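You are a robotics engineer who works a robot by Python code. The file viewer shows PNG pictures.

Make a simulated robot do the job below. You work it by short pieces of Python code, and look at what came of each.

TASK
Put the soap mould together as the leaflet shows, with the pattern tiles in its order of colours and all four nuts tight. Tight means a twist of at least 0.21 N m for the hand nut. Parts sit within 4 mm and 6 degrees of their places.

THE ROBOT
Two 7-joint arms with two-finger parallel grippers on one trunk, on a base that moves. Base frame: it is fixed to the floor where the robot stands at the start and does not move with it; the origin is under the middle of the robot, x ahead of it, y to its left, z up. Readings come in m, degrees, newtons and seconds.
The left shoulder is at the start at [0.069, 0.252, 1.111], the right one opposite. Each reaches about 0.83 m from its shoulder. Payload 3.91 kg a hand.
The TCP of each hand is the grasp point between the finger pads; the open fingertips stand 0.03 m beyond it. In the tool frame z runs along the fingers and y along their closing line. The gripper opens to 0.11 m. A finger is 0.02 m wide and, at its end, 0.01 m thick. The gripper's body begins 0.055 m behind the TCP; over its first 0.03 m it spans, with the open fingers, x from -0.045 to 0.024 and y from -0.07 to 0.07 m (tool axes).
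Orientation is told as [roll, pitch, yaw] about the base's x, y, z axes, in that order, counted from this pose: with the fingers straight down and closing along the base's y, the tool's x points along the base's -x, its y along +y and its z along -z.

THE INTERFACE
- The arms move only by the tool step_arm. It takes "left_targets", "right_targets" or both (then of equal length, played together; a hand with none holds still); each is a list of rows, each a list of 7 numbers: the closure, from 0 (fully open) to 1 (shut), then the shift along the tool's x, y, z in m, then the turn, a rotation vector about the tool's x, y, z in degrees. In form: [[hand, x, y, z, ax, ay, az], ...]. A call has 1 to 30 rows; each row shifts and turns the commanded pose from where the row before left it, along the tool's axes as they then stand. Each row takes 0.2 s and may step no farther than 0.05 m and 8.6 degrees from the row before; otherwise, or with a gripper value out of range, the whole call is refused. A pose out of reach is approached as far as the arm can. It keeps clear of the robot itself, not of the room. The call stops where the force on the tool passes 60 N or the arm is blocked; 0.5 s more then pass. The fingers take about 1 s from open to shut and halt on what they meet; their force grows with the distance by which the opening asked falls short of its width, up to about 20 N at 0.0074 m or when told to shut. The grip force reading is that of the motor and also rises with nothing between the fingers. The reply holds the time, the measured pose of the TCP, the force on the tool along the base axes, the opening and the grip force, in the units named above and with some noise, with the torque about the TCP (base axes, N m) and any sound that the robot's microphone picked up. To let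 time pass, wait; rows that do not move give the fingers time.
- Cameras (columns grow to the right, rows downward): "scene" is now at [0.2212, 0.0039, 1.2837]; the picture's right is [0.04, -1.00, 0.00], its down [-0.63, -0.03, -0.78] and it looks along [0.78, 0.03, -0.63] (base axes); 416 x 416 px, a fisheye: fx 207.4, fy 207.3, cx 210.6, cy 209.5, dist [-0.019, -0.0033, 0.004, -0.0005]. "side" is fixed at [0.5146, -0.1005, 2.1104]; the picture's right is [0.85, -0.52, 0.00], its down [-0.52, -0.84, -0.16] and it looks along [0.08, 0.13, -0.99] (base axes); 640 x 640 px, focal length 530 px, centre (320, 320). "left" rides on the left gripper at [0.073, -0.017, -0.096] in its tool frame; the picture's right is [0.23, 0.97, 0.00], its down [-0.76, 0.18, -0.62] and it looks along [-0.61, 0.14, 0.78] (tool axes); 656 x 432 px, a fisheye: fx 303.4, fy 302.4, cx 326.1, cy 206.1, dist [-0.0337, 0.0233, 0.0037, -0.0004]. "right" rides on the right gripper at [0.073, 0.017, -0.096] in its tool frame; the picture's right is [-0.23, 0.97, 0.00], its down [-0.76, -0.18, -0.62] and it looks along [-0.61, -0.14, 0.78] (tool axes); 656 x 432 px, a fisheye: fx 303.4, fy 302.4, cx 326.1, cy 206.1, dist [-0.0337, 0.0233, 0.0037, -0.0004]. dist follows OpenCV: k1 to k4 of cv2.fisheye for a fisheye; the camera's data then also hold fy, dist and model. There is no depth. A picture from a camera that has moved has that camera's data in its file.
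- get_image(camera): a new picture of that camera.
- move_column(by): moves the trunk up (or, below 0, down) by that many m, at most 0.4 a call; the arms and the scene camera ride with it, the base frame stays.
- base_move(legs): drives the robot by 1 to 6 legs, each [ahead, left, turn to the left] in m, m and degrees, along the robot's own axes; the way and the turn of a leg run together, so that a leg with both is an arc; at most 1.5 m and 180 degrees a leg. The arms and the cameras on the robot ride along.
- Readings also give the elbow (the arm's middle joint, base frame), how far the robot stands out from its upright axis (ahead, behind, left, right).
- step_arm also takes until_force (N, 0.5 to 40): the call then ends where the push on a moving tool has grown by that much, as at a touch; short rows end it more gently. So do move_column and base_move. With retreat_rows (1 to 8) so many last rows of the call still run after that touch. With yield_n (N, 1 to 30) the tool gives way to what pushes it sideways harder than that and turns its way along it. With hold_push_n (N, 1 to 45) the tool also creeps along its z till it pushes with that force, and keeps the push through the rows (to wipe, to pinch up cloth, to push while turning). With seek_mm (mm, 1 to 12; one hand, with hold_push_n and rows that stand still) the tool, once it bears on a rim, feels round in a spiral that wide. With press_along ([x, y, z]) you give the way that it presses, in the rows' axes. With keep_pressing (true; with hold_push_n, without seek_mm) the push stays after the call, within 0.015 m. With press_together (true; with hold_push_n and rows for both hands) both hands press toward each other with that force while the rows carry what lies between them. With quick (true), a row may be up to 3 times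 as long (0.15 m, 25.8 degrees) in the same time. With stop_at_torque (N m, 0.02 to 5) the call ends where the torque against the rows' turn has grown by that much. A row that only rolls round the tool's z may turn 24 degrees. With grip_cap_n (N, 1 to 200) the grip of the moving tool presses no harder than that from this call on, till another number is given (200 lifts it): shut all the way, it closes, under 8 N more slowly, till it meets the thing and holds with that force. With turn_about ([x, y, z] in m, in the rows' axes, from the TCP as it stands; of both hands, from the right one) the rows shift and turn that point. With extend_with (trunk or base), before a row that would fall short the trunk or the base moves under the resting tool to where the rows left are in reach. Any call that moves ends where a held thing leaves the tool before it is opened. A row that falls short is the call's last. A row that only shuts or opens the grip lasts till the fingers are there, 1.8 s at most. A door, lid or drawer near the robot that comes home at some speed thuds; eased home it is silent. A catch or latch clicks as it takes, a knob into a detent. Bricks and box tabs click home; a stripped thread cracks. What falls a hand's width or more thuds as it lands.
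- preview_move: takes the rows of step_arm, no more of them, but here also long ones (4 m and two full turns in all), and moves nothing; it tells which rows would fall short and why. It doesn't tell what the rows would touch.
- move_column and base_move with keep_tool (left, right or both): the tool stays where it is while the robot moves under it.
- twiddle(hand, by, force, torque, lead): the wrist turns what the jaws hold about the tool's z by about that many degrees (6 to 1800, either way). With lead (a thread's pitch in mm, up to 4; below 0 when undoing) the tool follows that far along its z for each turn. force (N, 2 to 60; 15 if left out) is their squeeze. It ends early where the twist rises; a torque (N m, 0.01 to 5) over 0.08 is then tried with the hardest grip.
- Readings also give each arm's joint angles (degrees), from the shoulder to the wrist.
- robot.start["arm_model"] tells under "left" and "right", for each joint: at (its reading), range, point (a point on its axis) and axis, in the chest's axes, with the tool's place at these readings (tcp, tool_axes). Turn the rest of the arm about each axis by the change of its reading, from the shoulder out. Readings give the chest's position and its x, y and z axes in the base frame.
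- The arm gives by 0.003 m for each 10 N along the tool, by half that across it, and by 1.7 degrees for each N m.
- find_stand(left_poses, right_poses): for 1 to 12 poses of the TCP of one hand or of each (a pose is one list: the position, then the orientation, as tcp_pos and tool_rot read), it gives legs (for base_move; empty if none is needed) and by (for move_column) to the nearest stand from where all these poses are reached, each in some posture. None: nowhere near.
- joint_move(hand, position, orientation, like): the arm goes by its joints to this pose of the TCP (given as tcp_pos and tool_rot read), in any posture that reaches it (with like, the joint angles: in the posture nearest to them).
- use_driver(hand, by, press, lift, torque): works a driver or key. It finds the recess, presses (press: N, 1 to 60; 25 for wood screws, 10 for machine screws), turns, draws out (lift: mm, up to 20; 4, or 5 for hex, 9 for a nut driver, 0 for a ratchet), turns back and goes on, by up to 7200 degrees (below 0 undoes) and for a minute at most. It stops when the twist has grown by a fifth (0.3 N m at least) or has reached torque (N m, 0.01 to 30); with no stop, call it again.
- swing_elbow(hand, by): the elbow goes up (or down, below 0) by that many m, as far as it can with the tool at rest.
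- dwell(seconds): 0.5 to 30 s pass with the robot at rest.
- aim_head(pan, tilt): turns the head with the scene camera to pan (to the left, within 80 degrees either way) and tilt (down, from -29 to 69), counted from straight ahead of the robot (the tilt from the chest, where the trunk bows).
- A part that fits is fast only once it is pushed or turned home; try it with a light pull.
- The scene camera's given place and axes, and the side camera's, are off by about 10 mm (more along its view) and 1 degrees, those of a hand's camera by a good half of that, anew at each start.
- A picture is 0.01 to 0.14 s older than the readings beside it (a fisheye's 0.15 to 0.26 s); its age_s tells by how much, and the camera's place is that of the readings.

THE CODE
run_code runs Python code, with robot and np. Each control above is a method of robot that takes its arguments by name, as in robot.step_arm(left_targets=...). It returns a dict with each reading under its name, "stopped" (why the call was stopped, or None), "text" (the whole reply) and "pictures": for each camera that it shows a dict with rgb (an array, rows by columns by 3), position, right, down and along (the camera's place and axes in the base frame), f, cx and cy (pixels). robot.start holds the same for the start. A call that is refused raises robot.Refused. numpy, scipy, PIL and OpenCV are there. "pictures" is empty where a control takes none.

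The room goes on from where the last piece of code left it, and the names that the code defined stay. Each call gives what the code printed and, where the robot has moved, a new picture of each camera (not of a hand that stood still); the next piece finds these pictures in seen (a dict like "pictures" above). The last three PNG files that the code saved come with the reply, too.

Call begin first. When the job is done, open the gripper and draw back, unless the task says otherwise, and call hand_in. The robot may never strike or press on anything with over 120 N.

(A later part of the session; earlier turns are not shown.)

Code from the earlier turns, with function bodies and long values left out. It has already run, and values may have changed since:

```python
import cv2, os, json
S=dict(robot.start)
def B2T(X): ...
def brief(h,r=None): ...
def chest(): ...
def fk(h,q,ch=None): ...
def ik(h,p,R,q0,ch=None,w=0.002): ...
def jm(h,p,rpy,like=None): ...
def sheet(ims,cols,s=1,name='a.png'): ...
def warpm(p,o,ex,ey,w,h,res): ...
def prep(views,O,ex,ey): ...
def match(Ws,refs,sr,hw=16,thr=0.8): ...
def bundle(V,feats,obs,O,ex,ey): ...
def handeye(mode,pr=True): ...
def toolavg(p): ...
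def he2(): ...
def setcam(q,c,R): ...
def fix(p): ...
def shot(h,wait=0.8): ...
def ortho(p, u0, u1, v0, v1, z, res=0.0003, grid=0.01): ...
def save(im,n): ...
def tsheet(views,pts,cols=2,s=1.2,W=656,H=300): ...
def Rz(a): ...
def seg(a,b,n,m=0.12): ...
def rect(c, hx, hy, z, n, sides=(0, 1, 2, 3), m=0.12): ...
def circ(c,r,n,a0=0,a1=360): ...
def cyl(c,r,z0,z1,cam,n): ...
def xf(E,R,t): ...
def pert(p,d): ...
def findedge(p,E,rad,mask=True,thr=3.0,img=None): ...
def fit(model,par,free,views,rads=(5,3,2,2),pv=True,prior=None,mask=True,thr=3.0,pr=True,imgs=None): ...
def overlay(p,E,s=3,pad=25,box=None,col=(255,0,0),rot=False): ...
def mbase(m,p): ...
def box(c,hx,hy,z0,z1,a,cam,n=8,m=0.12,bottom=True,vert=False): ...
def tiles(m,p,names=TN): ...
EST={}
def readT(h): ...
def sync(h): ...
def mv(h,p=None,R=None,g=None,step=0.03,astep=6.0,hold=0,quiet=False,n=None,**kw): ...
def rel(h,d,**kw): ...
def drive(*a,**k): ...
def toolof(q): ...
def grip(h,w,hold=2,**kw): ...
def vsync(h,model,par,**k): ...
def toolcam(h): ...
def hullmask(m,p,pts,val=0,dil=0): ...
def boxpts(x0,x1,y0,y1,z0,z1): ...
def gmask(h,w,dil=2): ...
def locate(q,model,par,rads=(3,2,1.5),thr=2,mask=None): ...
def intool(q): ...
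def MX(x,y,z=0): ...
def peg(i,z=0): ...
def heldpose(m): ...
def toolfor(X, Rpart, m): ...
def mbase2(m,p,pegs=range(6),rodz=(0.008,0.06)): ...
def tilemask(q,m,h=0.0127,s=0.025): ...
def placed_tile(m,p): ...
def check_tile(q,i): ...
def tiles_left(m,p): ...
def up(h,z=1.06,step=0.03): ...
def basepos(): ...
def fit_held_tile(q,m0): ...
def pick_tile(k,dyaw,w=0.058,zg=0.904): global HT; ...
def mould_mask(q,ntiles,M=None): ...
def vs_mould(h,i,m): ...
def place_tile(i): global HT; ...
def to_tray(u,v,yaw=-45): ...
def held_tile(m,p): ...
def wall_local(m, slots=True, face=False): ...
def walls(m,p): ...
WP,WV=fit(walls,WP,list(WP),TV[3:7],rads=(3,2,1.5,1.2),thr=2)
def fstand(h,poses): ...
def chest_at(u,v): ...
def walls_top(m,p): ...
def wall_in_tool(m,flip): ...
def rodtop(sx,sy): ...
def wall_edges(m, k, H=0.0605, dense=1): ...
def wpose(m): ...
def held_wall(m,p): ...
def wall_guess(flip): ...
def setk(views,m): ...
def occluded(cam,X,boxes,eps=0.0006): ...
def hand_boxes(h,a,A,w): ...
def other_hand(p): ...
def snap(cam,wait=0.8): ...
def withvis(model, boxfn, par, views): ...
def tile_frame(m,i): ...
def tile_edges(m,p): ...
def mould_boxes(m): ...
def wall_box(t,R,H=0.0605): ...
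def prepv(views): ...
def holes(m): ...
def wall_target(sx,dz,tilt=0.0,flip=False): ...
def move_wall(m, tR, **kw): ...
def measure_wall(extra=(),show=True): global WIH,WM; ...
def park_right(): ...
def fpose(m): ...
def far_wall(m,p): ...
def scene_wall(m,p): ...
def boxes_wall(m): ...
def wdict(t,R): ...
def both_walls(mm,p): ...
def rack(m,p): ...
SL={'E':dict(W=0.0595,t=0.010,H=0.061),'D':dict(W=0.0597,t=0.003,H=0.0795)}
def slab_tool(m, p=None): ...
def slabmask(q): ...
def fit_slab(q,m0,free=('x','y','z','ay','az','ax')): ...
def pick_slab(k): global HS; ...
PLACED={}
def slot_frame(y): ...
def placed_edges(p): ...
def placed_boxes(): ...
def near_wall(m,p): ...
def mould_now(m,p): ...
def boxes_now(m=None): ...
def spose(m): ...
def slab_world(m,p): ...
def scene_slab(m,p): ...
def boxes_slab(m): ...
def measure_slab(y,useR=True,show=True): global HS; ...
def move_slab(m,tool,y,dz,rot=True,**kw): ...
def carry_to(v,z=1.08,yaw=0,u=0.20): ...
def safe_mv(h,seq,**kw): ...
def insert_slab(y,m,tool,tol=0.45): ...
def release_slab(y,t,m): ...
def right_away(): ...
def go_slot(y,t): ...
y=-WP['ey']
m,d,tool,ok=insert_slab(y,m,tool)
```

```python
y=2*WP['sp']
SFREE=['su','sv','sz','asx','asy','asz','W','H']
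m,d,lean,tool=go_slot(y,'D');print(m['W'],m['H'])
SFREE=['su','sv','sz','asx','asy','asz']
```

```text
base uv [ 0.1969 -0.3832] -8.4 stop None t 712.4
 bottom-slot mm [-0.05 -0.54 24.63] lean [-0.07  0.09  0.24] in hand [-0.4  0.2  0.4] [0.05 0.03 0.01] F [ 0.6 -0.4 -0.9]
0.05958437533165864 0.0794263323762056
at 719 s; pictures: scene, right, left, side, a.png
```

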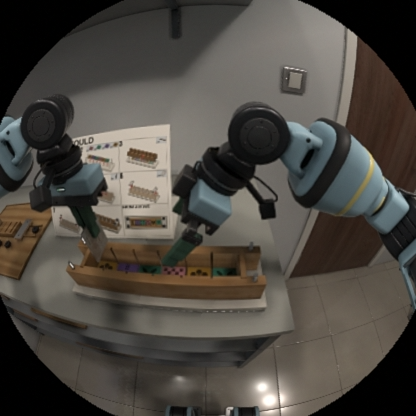

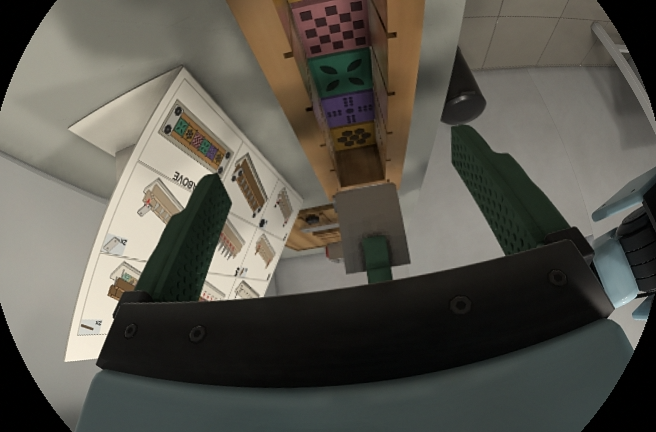

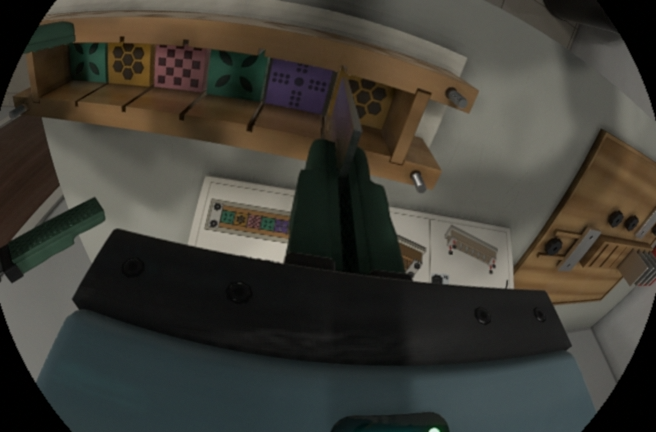

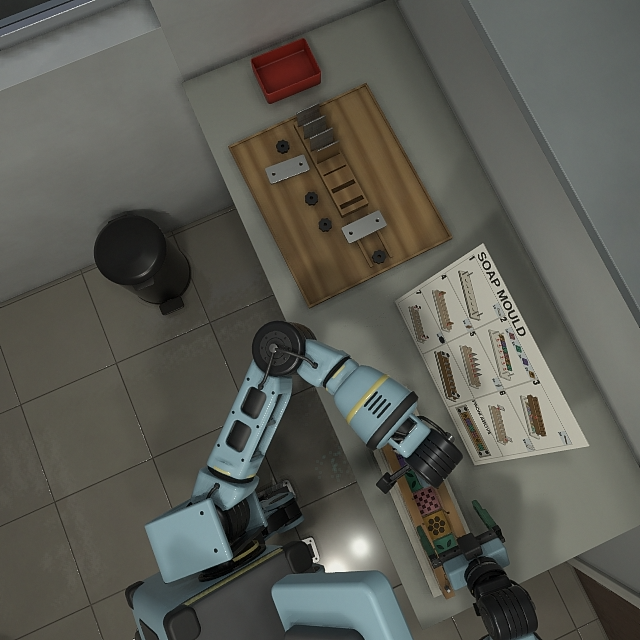

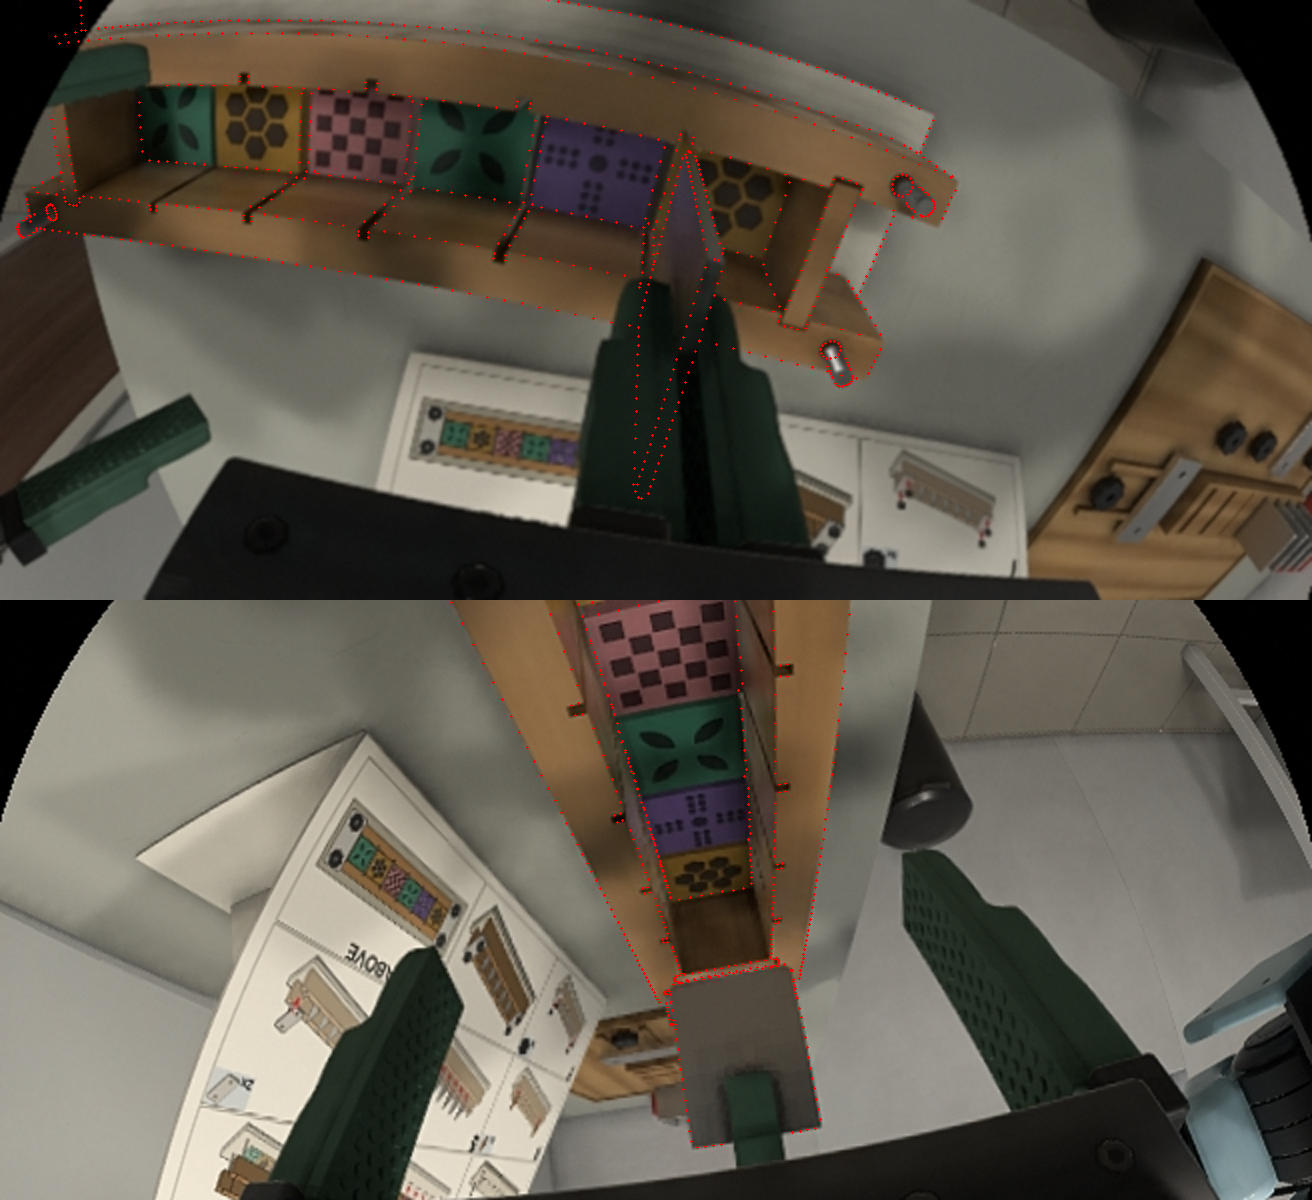

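```python
HS.update(z=0.0004)
m,d,tool,ok=insert_slab(y,m,tool,tol=0.4);print(ok)
```

```text
bottom-slot mm [-0.02  0.06  2.59] lean [-0.12  0.16 -0.27] in hand [-0.4  0.1  0.5] [ 0.08  0.1  -0.  ] F [-0.1 -0.3 -0.9]
 bottom-slot mm [-0.08  0.11 -7.68] lean [-0.17  0.17 -0.34] in hand [-0.3  0.   0.3] [0.11 0.1  0.05] F [ 0.1  0.1 -1.3]
 bottom-slot mm [  0.33   0.01 -28.43] lean [-0.03  0.17 -0.19] in hand [-0.4  0.1  0.3] [-0.02  0.11 -0.08] F [ 0.1  0.4 -0.7]
 bottom-slot mm [ -0.04  -0.03 -47.62] lean [-0.01  0.42 -0.27] in hand [-0.3  0.  -0.2] [-0.05  0.34 -0.02] F [ 0.  -0.2 -1.8]
left t 732.3 uvz [ 0.654  -0.1669  0.9679] rpy [-0.1  0.  -0.5] F [ 0.5 -0.1  1. ] M [-0.01  0.03 -0.03] open 0.0027 gf 20.4 stop stopped in row 8 (left hand): the force on the tool changed by as much as was asked; the commanded pose now lies on the row's line, as far along as the tool got
 bottom-slot mm [  0.96   0.19 -61.76] lean [ 0.11  0.12 -0.22] in hand [-0.4  0.2  0.6] [-0.15  0.12 -0.08] F [-0.2  0.1 -0.8]
True
at 733 s; pictures: scene, left, side, a.png
```

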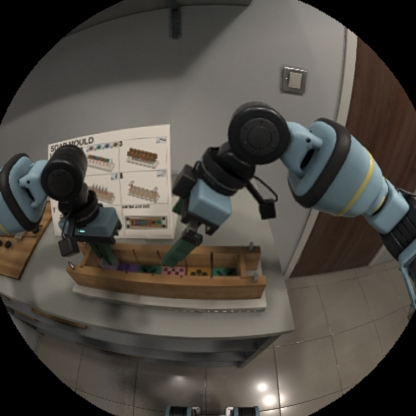

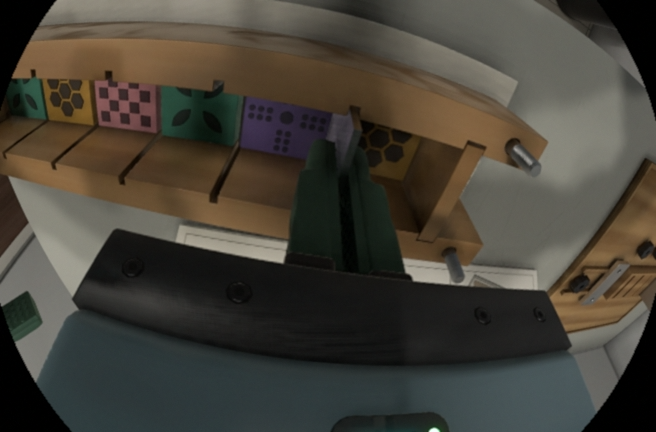

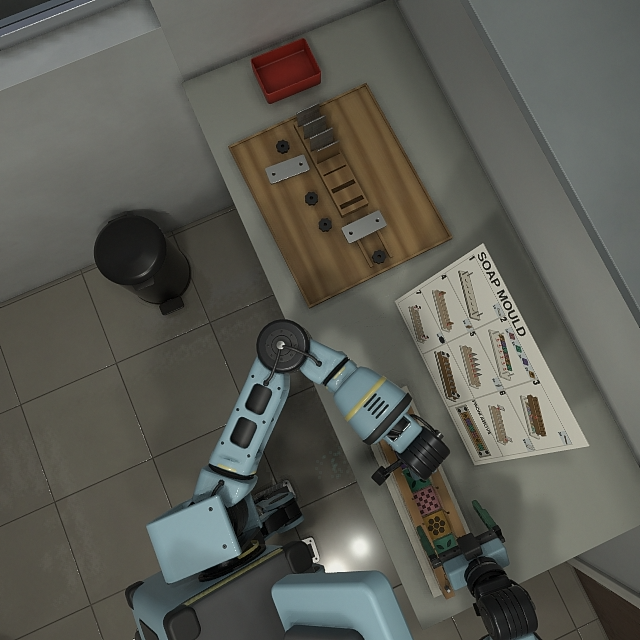

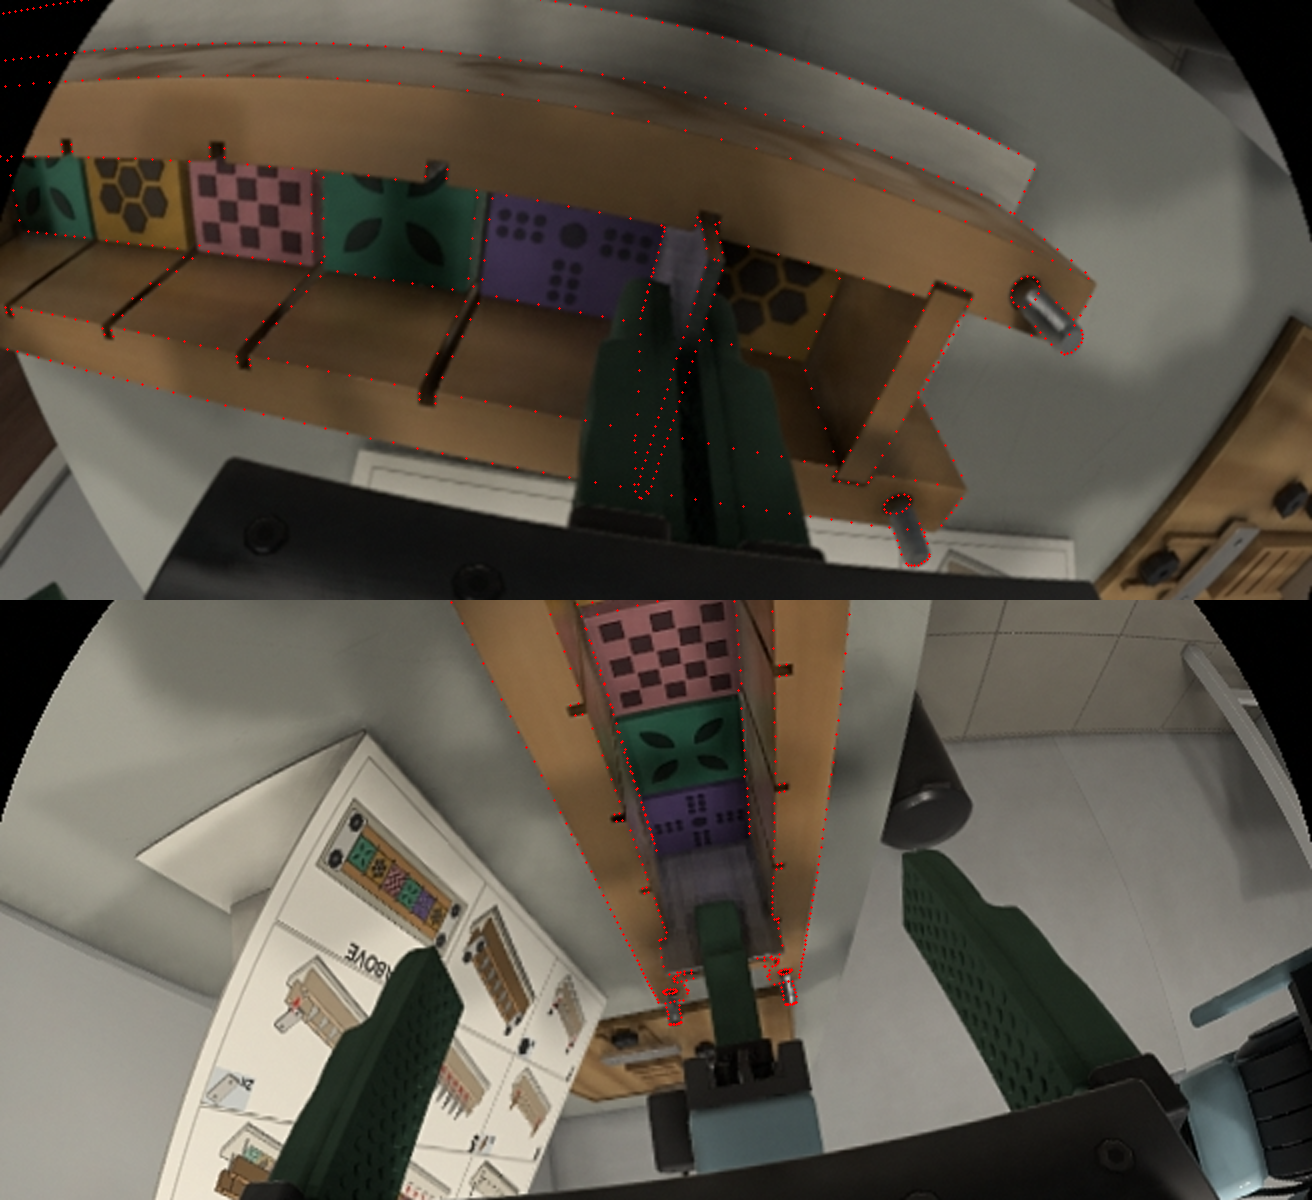

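```python
def divider(k,j):
    global y,m,d,tool,ok
    to_tray(0.22,0.15,0)
    pick_slab(k);print(' elbow',B2T(S['left_elbow']))
    HS.update(z=0.0004,ay=0.)
    y=j*WP['sp']
    m,d,lean,tool=go_slot(y,'D')
    m,d,tool,ok=insert_slab(y,m,tool,tol=0.4);print('seated',ok)
    if ok: release_slab(y,'D',m);right_away()
    os.remove('b.png')
release_slab(y,'D',m);right_away()
divider('D2',1)
```

```text
left t 734.1 uvz [ 0.654  -0.1668  0.9679] rpy [-0.1  0.  -0.5] F [0.2 0.1 0.4] M [ 0.02 -0.03 -0.03] open 0.0117 gf 0.0 stop None
base uv [0.2196 0.1451] -8.3 stop None t 747.2
{} n [113] med px [0.11]
 vis-est [ 1.46 -0.27  0.09] vis-read [ 0.03  0.49 -0.08]
left t 753.6 uvz [0.7736 0.5259 0.9483] rpy [-0.1  0.1  3.1] F [0.4 0.3 0.6] M [ 0.   -0.01 -0.02] open 0.0117 gf 0.0 stop None
left t 754.6 uvz [0.7741 0.525  0.9483] rpy [-0.4  0.1  3.2] F [ 0.4 -2.8  0.4] M [-0.16 -0.01  0.04] open 0.0025 gf 19.8 stop None
left t 756.7 uvz [0.7733 0.5261 0.9695] rpy [-0.1  0.1  3.3] F [ 0.9  0.9 -1.5] M [-0.03 -0.   -0.01] open 0.0025 gf 19.9 stop None
left t 758.3 uvz [0.7739 0.5263 1.0584] rpy [-0.1  0.1  3.3] F [ 0.5 -0.2 -0.2] M [-0.    0.01 -0.01] open 0.0025 gf 20.2 stop None
{'x': -0.43, 'y': 0.05, 'z': -0.88, 'ay': -0.11, 'az': 0.0, 'ax': -0.02} n [52] med px [0.14]
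 elbow [0.5053 0.6474 1.1631]
base uv [ 0.2001 -0.4347] -8.5 stop None t 767.3
 bottom-slot mm [ 2.12  0.65 25.05] lean [ 0.12 -0.35  0.15] in hand [-0.5  0.1  0.2] [-0.04 -0.18 -0.05] F [ 0.2 -0.3 -2. ]
 bottom-slot mm [ 0.26 -0.3   3.3 ] lean [0.03 0.35 0.14] in hand [-0.7  0.2  0.4] [ 0.04  0.13 -0.04] F [ 0.  -0.3 -1.1]
 bottom-slot mm [ 0.07 -0.18 -7.33] lean [0.02 0.15 0.12] in hand [-0.4  0.1  0.3] [ 0.02 -0.14 -0.03] F [ 0.2  0.3 -1. ]
 bottom-slot mm [ -0.23  -0.31 -27.56] lean [0.05 0.21 0.13] in hand [-0.4  0.1  0.3] [ 0.02 -0.05 -0.04] F [-0.1 -1.  -1.1]
 bottom-slot mm [ -0.43  -0.2  -47.11] lean [0.09 0.25 0.15] in hand [-0.4  0.1 -0.2] [-0.01 -0.   -0.06] F [ 0.2  0.5 -1.5]
left t 787.0 uvz [ 0.6517 -0.2222  0.9674] rpy [-0.   0.2 -0.1] F [-0.4 -0.3  0. ] M [ 0.03 -0.06 -0.01] open 0.0025 gf 19.6 stop stopped in row 8 (left hand): the force on the tool changed by as much as was asked; the commanded pose now lies on the row's line, as far along as the tool got
 bottom-slot mm [ -0.93  -0.57 -60.71] lean [-0.    0.11  0.11] in hand [-0.1 -0.  -0.7] [ 0.06 -0.05 -0.05] F [-0.6  0.  -0.4]
seated True
left t 788.8 uvz [ 0.6517 -0.2222  0.9674] rpy [-0.   0.2 -0.1] F [ 0.3 -0.3 -0.8] M [ 0.02  0.02 -0.03] open 0.0118 gf 0.0 stop None
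  ! off by [1.2 1.9 4.1] 0.49
at 795 s; pictures: scene, right, left, side, a.png
```

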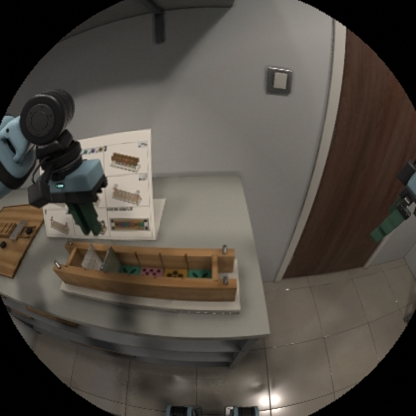

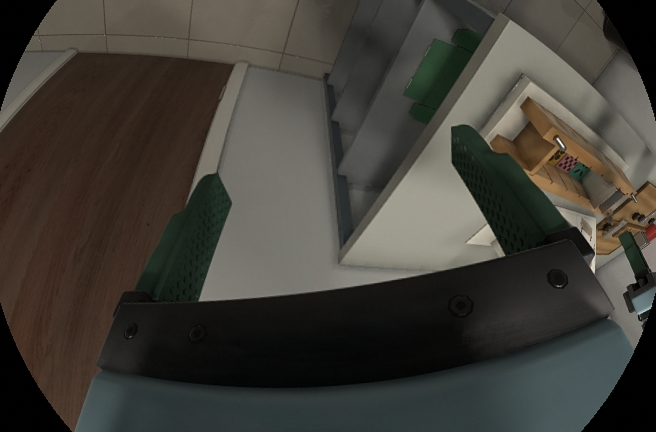

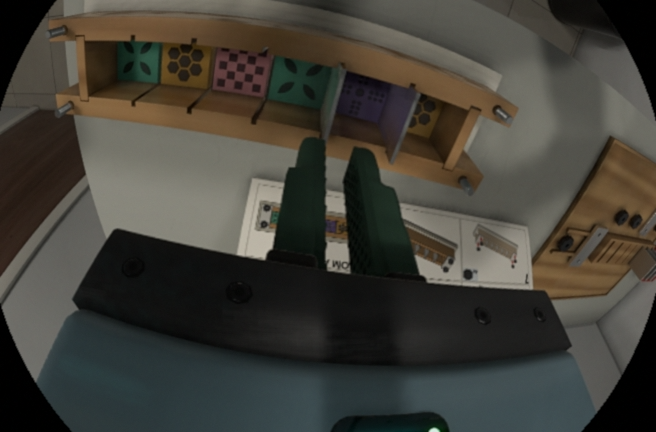

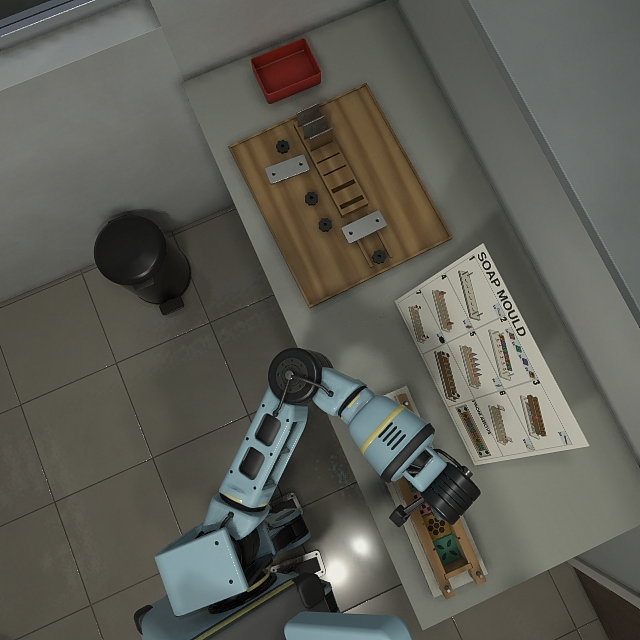

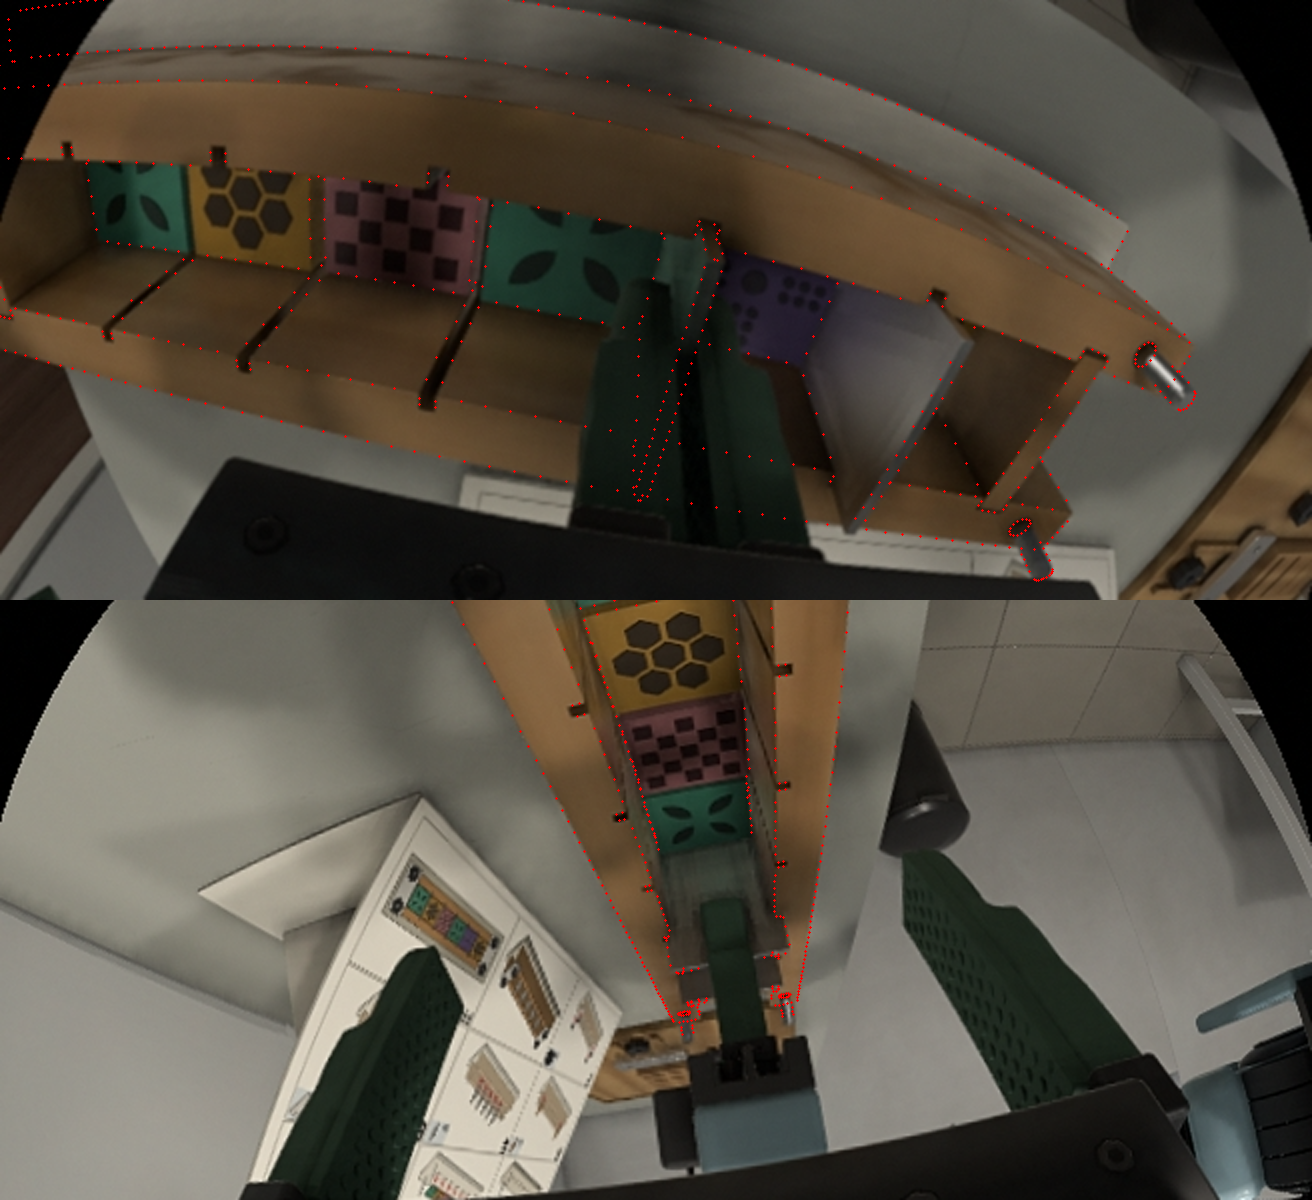

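```python
def insert_slab(y,m,tool,tol=0.45,bias=0.3):
    for it in range(5):
        move_slab(m,tool,y,0.003,rot=(it==0),step=0.006,quiet=True);m,d,lean,tool=measure_slab(y)
        if np.abs(d[:2]).max()<tol and abs(lean[2])<0.6: break
    r=rel('left',[0,0,-(d[2]/1000+0.008)],step=0.001,until_force=3,quiet=True)
    m,d,lean,tool=measure_slab(y)
    if r['stopped'] or d[2]>-5: print('not entered');return m,d,tool,False
    for it in range(7):
        dd=-0.7*(d[:2]-[0,bias])/1000
        dz=-min(0.019,0.0622+d[2]/1000+0.003)
        if d[2]<-40: rel('left',[dd[0],dd[1],0],quiet=True);dd*=0
        r=rel('left',[dd[0],dd[1],dz],step=0.0025,until_force=5,quiet=True)
        m,d,lean,tool=measure_slab(y)
        if r['stopped']: break
    return m,d,tool,bool(r['stopped']) and d[2]<-60.0
divider('D3',0)
```

```text
base uv [0.2212 0.1483] -8.8 stop None t 801.6
{} n [79] med px [0.13]
 vis-est [ 1.15 -0.21 -0.18] vis-read [-0.16  0.55 -0.23]
left t 808.0 uvz [0.7705 0.5623 0.9483] rpy [ 0.1 -0.1  3.7] F [ 0.8  0.2 -0.8] M [-0.04  0.    0.  ] open 0.0118 gf 0.1 stop None
left t 809.0 uvz [0.7706 0.5613 0.9484] rpy [-0.5  0.   3.3] F [-0.4 -4.2  0.2] M [-0.2   0.02 -0.01] open 0.0026 gf 19.5 stop None
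left t 811.0 uvz [0.77   0.5628 0.9712] rpy [-0.1  0.   3.5] F [ 0.1 -0.7 -0.3] M [ 0.02 -0.01  0.01] open 0.0026 gf 20.0 stop None
left t 812.7 uvz [0.7719 0.563  1.0595] rpy [-0.1  0.   3.4] F [ 0.4  0.6 -1.2] M [ 0.   -0.03  0.  ] open 0.0026 gf 19.7 stop None
{'x': -1.49, 'y': 0.08, 'z': -0.06, 'ay': -0.66, 'az': 0.01, 'ax': -0.07} n [47] med px [0.19]
 elbow [0.4937 0.6645 1.1567]
base uv [ 0.2044 -0.5006] -8.2 stop None t 822.4
 bottom-slot mm [ 2.57 -0.42 25.36] lean [ 0.19 -0.3   0.23] in hand [-1.7  0.1  0. ] [ 0.01 -0.05 -0.04] F [-0.6  0.  -0.4]
 bottom-slot mm [-0.14  0.56  2.66] lean [ 0.14  0.32 -0.26] in hand [-1.7  0.1  0.2] [ 0.05  0.1  -0.05] F [ 0.1  0.4 -0.9]
 bottom-slot mm [-0.28  0.48  2.59] lean [ 0.17  0.34 -0.27] in hand [-1.7  0.1  0.2] [ 0.02  0.12 -0.06] F [ 0.7  0.1 -1.2]
 bottom-slot mm [-0.27 -0.62  3.19] lean [ 0.14  0.45 -0.3 ] in hand [-1.8  0.1  0.3] [ 0.06  0.23 -0.03] F [ 0.4 -0.4 -0.4]
 bottom-slot mm [ 0.65 -0.36  2.77] lean [ 0.09  0.49 -0.38] in hand [-1.8  0.1  0.4] [0.02 0.27 0.02] F [ 0.3  0.  -1. ]
 bottom-slot mm [-0.04  0.84  3.  ] lean [ 0.06  0.28 -0.34] in hand [-1.7  0.1  0.4] [ 0.03  0.03 -0.02] F [-1.6  0.4 -0.4]
 bottom-slot mm [-0.46  0.51 -7.61] lean [ 0.07  0.25 -0.31] in hand [-1.6  0.1  0.2] [ 0.03  0.01 -0.04] F [-0.5 -0.5 -0.2]
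 bottom-slot mm [ -0.09   0.38 -27.21] lean [ 0.11  0.32 -0.31] in hand [-1.6  0.   0.3] [-0.01  0.09 -0.05] F [-0.8 -0.3 -1.3]
 bottom-slot mm [  0.54   0.38 -45.81] lean [ 0.16  0.43 -0.25] in hand [-1.7  0.1 -0.2] [-0.02  0.22 -0.08] F [-0.   0.7 -1.7]
left t 847.5 uvz [ 0.6495 -0.277   0.9671] rpy [ 0.   0.2 -0.6] F [-0.4  0.4  0. ] M [-0.02 -0.01 -0.01] open 0.0026 gf 20.1 stop stopped in row 8 (left hand): the force on the tool changed by as much as was asked; the commanded pose now lies on the row's line, as far along as the tool got
 bottom-slot mm [ -1.1   -0.1  -60.45] lean [ 0.09  0.17 -0.36] in hand [-1.1 -0.1 -0.8] [ 0.07 -0.    0.01] F [ 0.3 -0.2  0.3]
seated True
left t 849.2 uvz [ 0.6496 -0.277   0.9671] rpy [-0.1  0.2 -0.5] F [ 0.7  0.9 -0.3] M [-0.01  0.01  0.02] open 0.0117 gf 0.1 stop None
  ! off by [3.2 0.6 0.9] 0.43
at 856 s; pictures: scene, right, left, side, a.png
```

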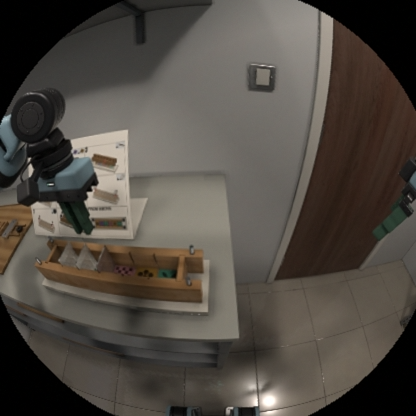

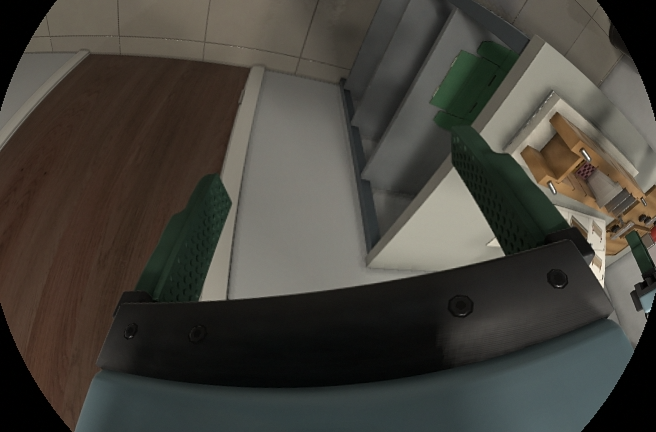

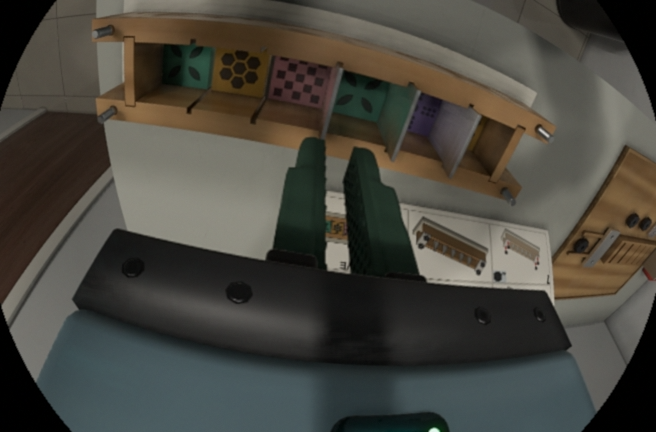

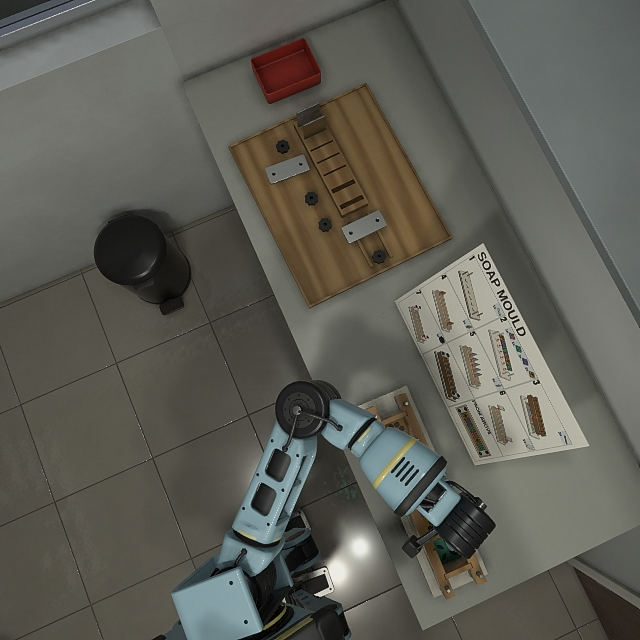

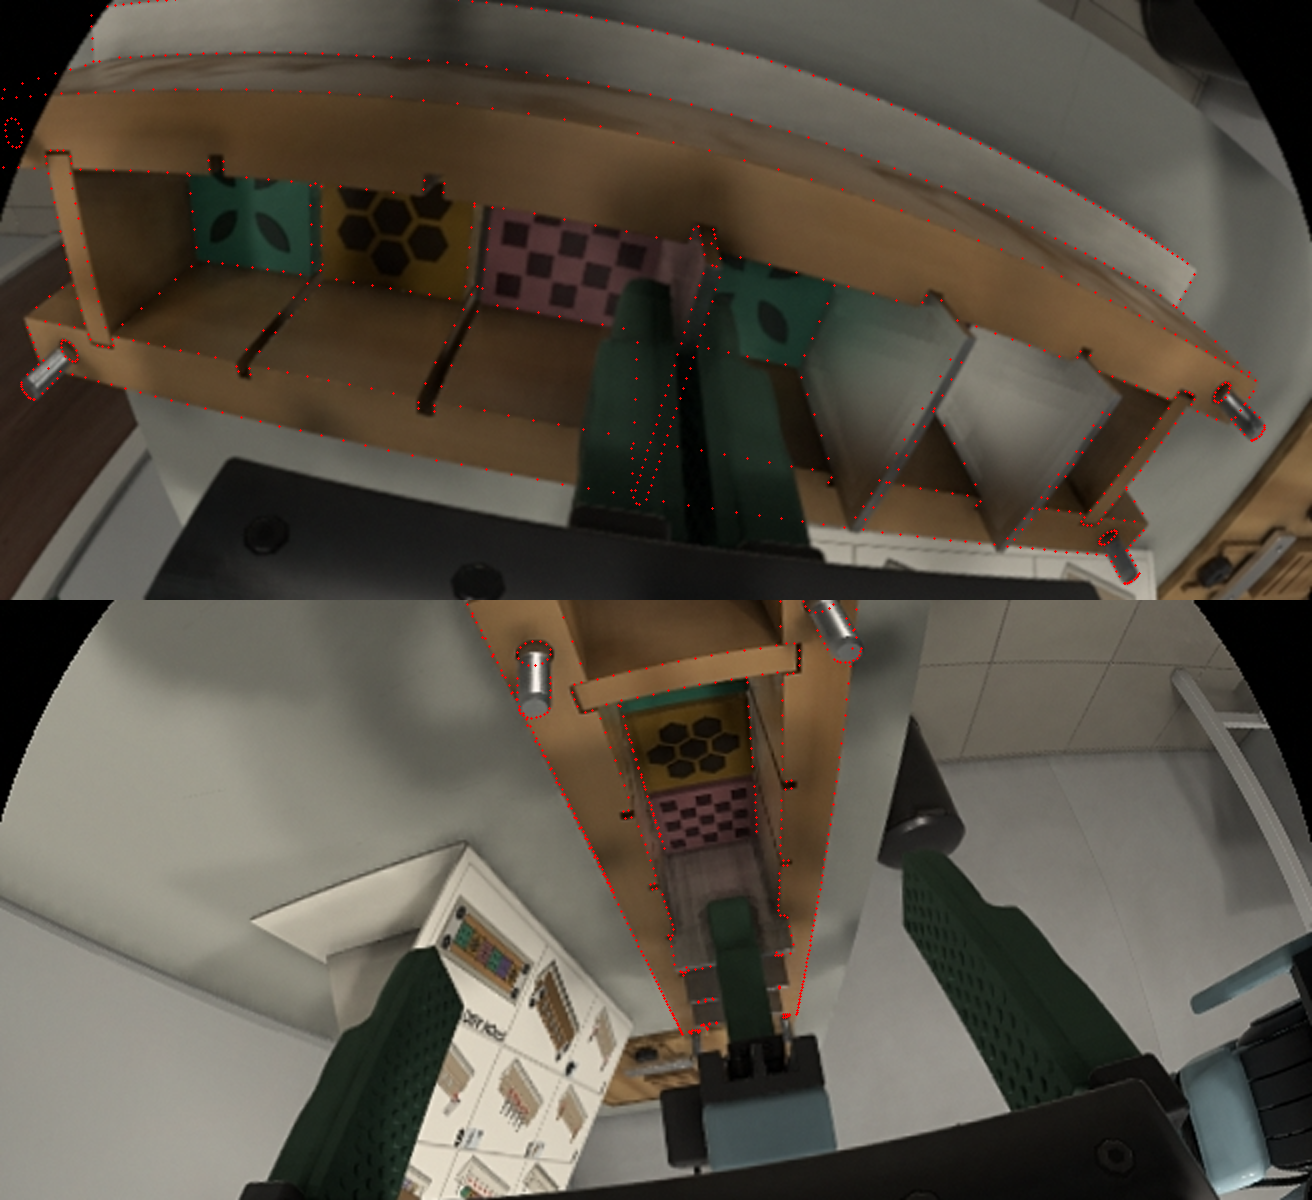

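```python
divider('D4',-1)
```

```text
base uv [0.216 0.144] -8.3 stop None t 862.9
{} n [45] med px [0.28]
 vis-est [ 0.12 -0.44  0.77] vis-read [ 0.25 -0.67 -0.56]
left t 869.3 uvz [0.7717 0.5978 0.9486] rpy [ 0.  -0.3  3.6] F [-0.7  0.8 -0.4] M [-0.01 -0.03  0.01] open 0.0117 gf 0.1 stop None
left t 870.3 uvz [0.7717 0.5974 0.9487] rpy [-0.1 -0.3  3.4] F [ 0.4 -1.4  0.4] M [-0.07 -0.01 -0.06] open 0.0028 gf 20.1 stop None
left t 872.4 uvz [0.7706 0.5982 0.9699] rpy [ 0.1 -0.3  3.6] F [ 0.5  0.4 -1.1] M [-0.01 -0.    0.01] open 0.0028 gf 19.7 stop None
left t 874.0 uvz [0.7705 0.5983 1.0586] rpy [ 0.  -0.3  3.6] F [ 0.1  0.7 -1. ] M [ 0.    0.   -0.02] open 0.0028 gf 20.4 stop None
{'x': 0.25, 'y': 0.07, 'z': -0.33, 'ay': -0.38, 'az': 0.02, 'ax': -0.05} n [50] med px [0.25]
 elbow [0.4815 0.6638 1.1502]
base uv [ 0.2006 -0.5447] -7.8 stop None t 884.4
 bottom-slot mm [-0.54  0.2  25.46] lean [0.09 0.52 0.03] in hand [ 0.   0.1 -0.1] [-0.08  0.43 -0.02] F [-0.1 -0.  -1.9]
 bottom-slot mm [-0.05  0.02  3.6 ] lean [0.03 0.09 0.01] in hand [0.  0.1 0. ] [0.02 0.47 0.01] F [-0.3  0.5 -1.7]
 bottom-slot mm [-0.   -0.06 -8.9 ] lean [-0.09 -0.19  0.04] in hand [0.2 0.2 0.1] [ 0.11  0.22 -0.02] F [ 0.2 -0.7 -0.8]
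 bottom-slot mm [ -0.44   0.27 -28.58] lean [ 0.06  0.12 -0.02] in hand [-0.1  0.1  0.3] [-0.04  0.53  0.03] F [ 0.5 -0.6 -0.2]
 bottom-slot mm [  0.29   0.07 -46.98] lean [ 0.07 -0.23  0.07] in hand [ 0.1  0.1 -0.4] [-0.06  0.18 -0.05] F [-0.4 -0.4 -1.3]
left t 904.0 uvz [ 0.6523 -0.33    0.9674] rpy [ 0.  -0.3 -0.2] F [-0.9  0.2  1.2] M [ 0.01 -0.01  0.04] open 0.0028 gf 20.2 stop stopped in row 8 (left hand): the force on the tool changed by as much as was asked; the commanded pose now lies on the row's line, as far along as the tool got
 bottom-slot mm [  0.9   -0.28 -60.8 ] lean [ 0.02 -0.28 -0.01] in hand [ 0.1  0.1 -0.8] [-0.04  0.12 -0.01] F [ 0.3  1.2 -0.3]
seated True
left t 905.7 uvz [ 0.6523 -0.3299  0.9674] rpy [ 0.  -0.3 -0.2] F [ 0.1  0.8 -0.7] M [-0.04  0.    0.  ] open 0.0119 gf 0.0 stop None
  ! off by [3.  0.7 0. ] 0.26
at 912 s; pictures: scene, right, left, side, a.png
```

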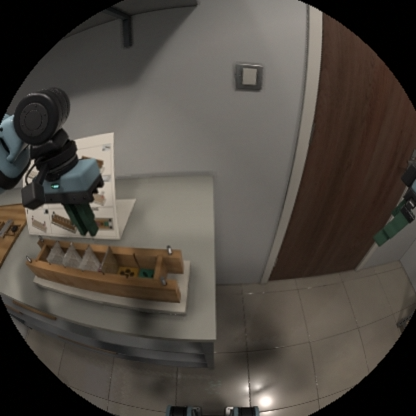

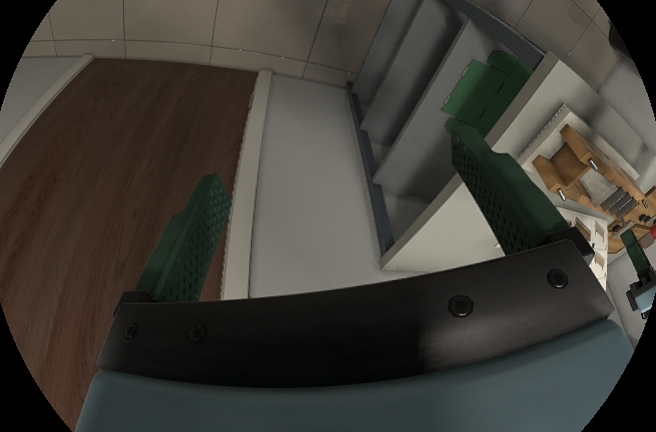

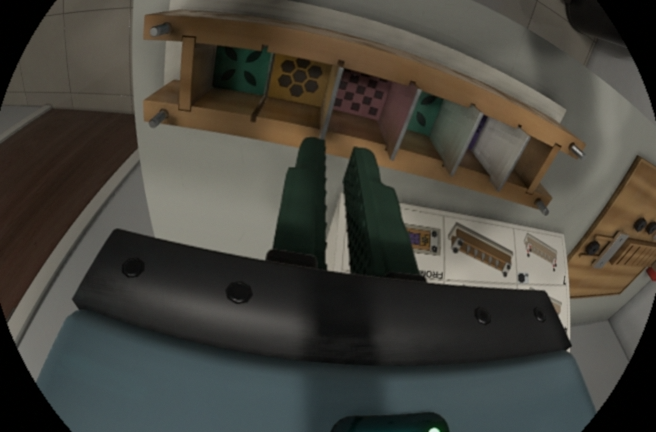

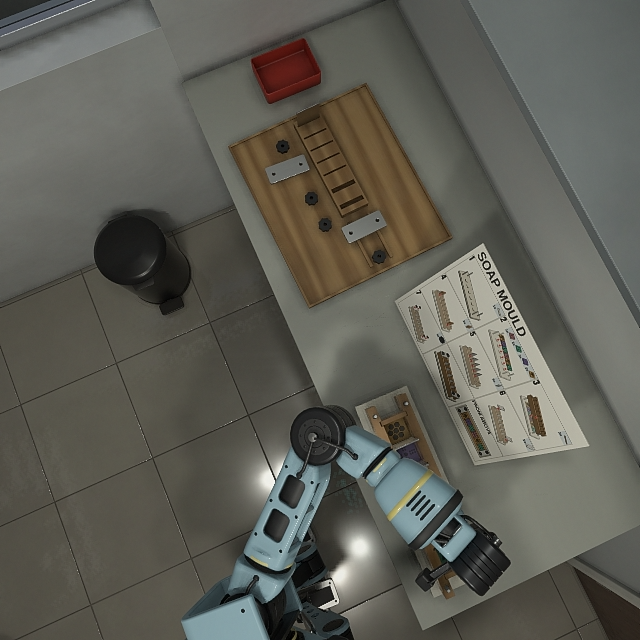

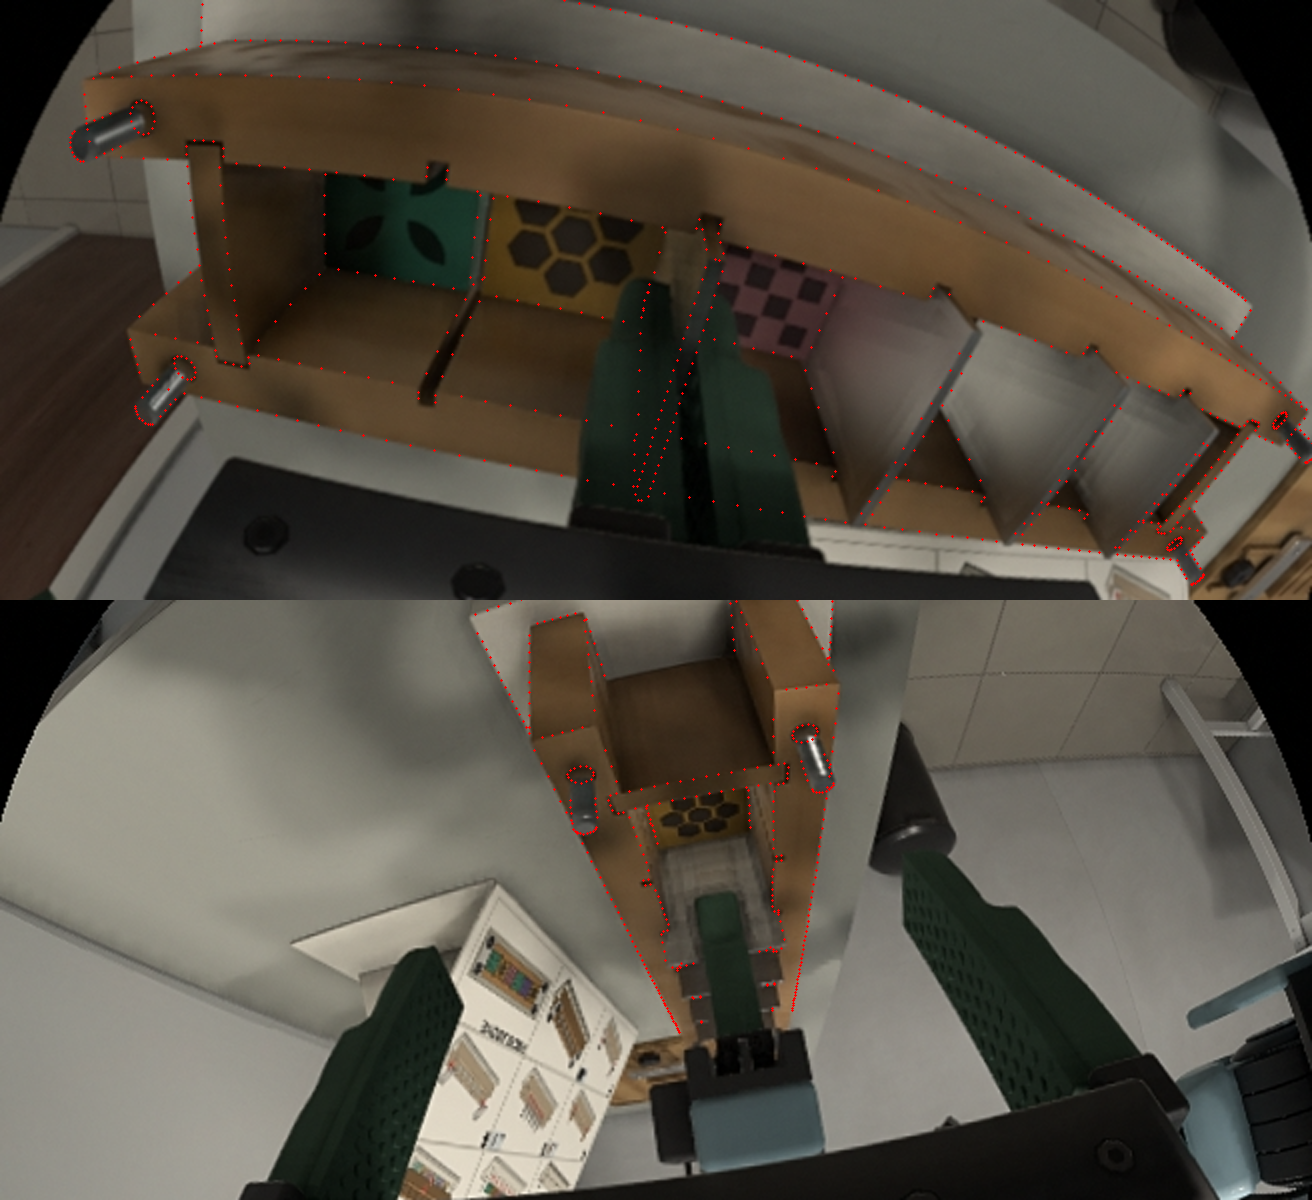

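```python
divider('D5',-2)
```

```text
base uv [0.233  0.1469] -8.4 stop None t 919.7
{} n [20] med px [0.15]
 vis-est [0.02 0.5  0.43] vis-read [ 0.02 -0.57 -0.08]
left t 926.6 uvz [0.7684 0.6343 0.9508] rpy [-0.  -0.1  3.2] F [ 0.  -0.7  0.7] M [-0.    0.03  0.01] open 0.0119 gf 0.0 stop None
left t 927.6 uvz [0.7676 0.6332 0.9495] rpy [-0.5  0.   3.2] F [-0.7 -2.4 -0.6] M [-0.16 -0.    0.  ] open 0.0029 gf 19.9 stop None
left t 929.6 uvz [0.7677 0.6345 0.9709] rpy [0.  0.  3.3] F [ 0.6 -1.5 -0.8] M [-0.04 -0.01  0.  ] open 0.0029 gf 19.8 stop None
left t 931.3 uvz [0.7674 0.634  1.0587] rpy [0.1 0.  3.2] F [-1.4 -0.4 -1.4] M [ 0.   -0.02 -0.02] open 0.0029 gf 20.1 stop None
{'x': -0.5, 'y': -0.0, 'z': 0.23, 'ay': 0.06, 'az': 0.0, 'ax': -0.04} n [46] med px [0.13]
 elbow [0.4758 0.6811 1.1569]
base uv [ 0.1971 -0.6081] -8.8 stop None t 942.4
 bottom-slot mm [ 0.79 -1.34 27.19] lean [0.17 0.04 0.08] in hand [-0.3 -0.1 -1. ] [-0.07 -0.06 -0.  ] F [ 1.  -0.6 -1.2]
 bottom-slot mm [0.18 0.05 0.91] lean [0.15 0.11 0.18] in hand [-0.5  0.1  1.6] [-0.04  0.05 -0.11] F [-0.1 -0.5 -1.3]
  ! off by [ 1.2 -3.2  1.4] 0.3
 bottom-slot mm [ 0.58  0.36 -8.25] lean [0.15 0.05 0.15] in hand [-0.4  0.1  1.6] [-0.03 -0.03 -0.07] F [ 1.  -0.2 -0.2]
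 bottom-slot mm [  0.    -0.17 -27.2 ] lean [0.08 0.11 0.11] in hand [-0.3  0.   1.4] [ 0.01  0.   -0.03] F [ 0.7  0.4 -0.4]
 bottom-slot mm [ -0.43   0.38 -47.36] lean [0.2  0.31 0.2 ] in hand [-0.7  0.3  2.7] [-0.12  0.26 -0.13] F [ 0.8 -0.4 -1.2]
left t 961.4 uvz [ 0.6495 -0.3855  0.9694] rpy [ 0.1  0.  -0.1] F [0.3 0.6 0.4] M [-0.01 -0.03  0.  ] open 0.0029 gf 20.2 stop stopped in row 8 (left hand): the force on the tool changed by as much as was asked; the commanded pose now lies on the row's line, as far along as the tool got
 bottom-slot mm [  0.46   0.42 -60.6 ] lean [0.12 0.02 0.08] in hand [-0.2 -0.   0.9] [-0.02  0.06 -0.03] F [-0.3  1.  -0.5]
seated True
left t 963.1 uvz [ 0.6495 -0.3854  0.9694] rpy [ 0.   0.  -0.1] F [ 0.1 -0.3  0.2] M [-0.    0.02  0.  ] open 0.0119 gf 0.0 stop None
  ! off by [ 1.2 -1.2 -2.8] 0.65
at 970 s; pictures: scene, right, left, side, a.png
```

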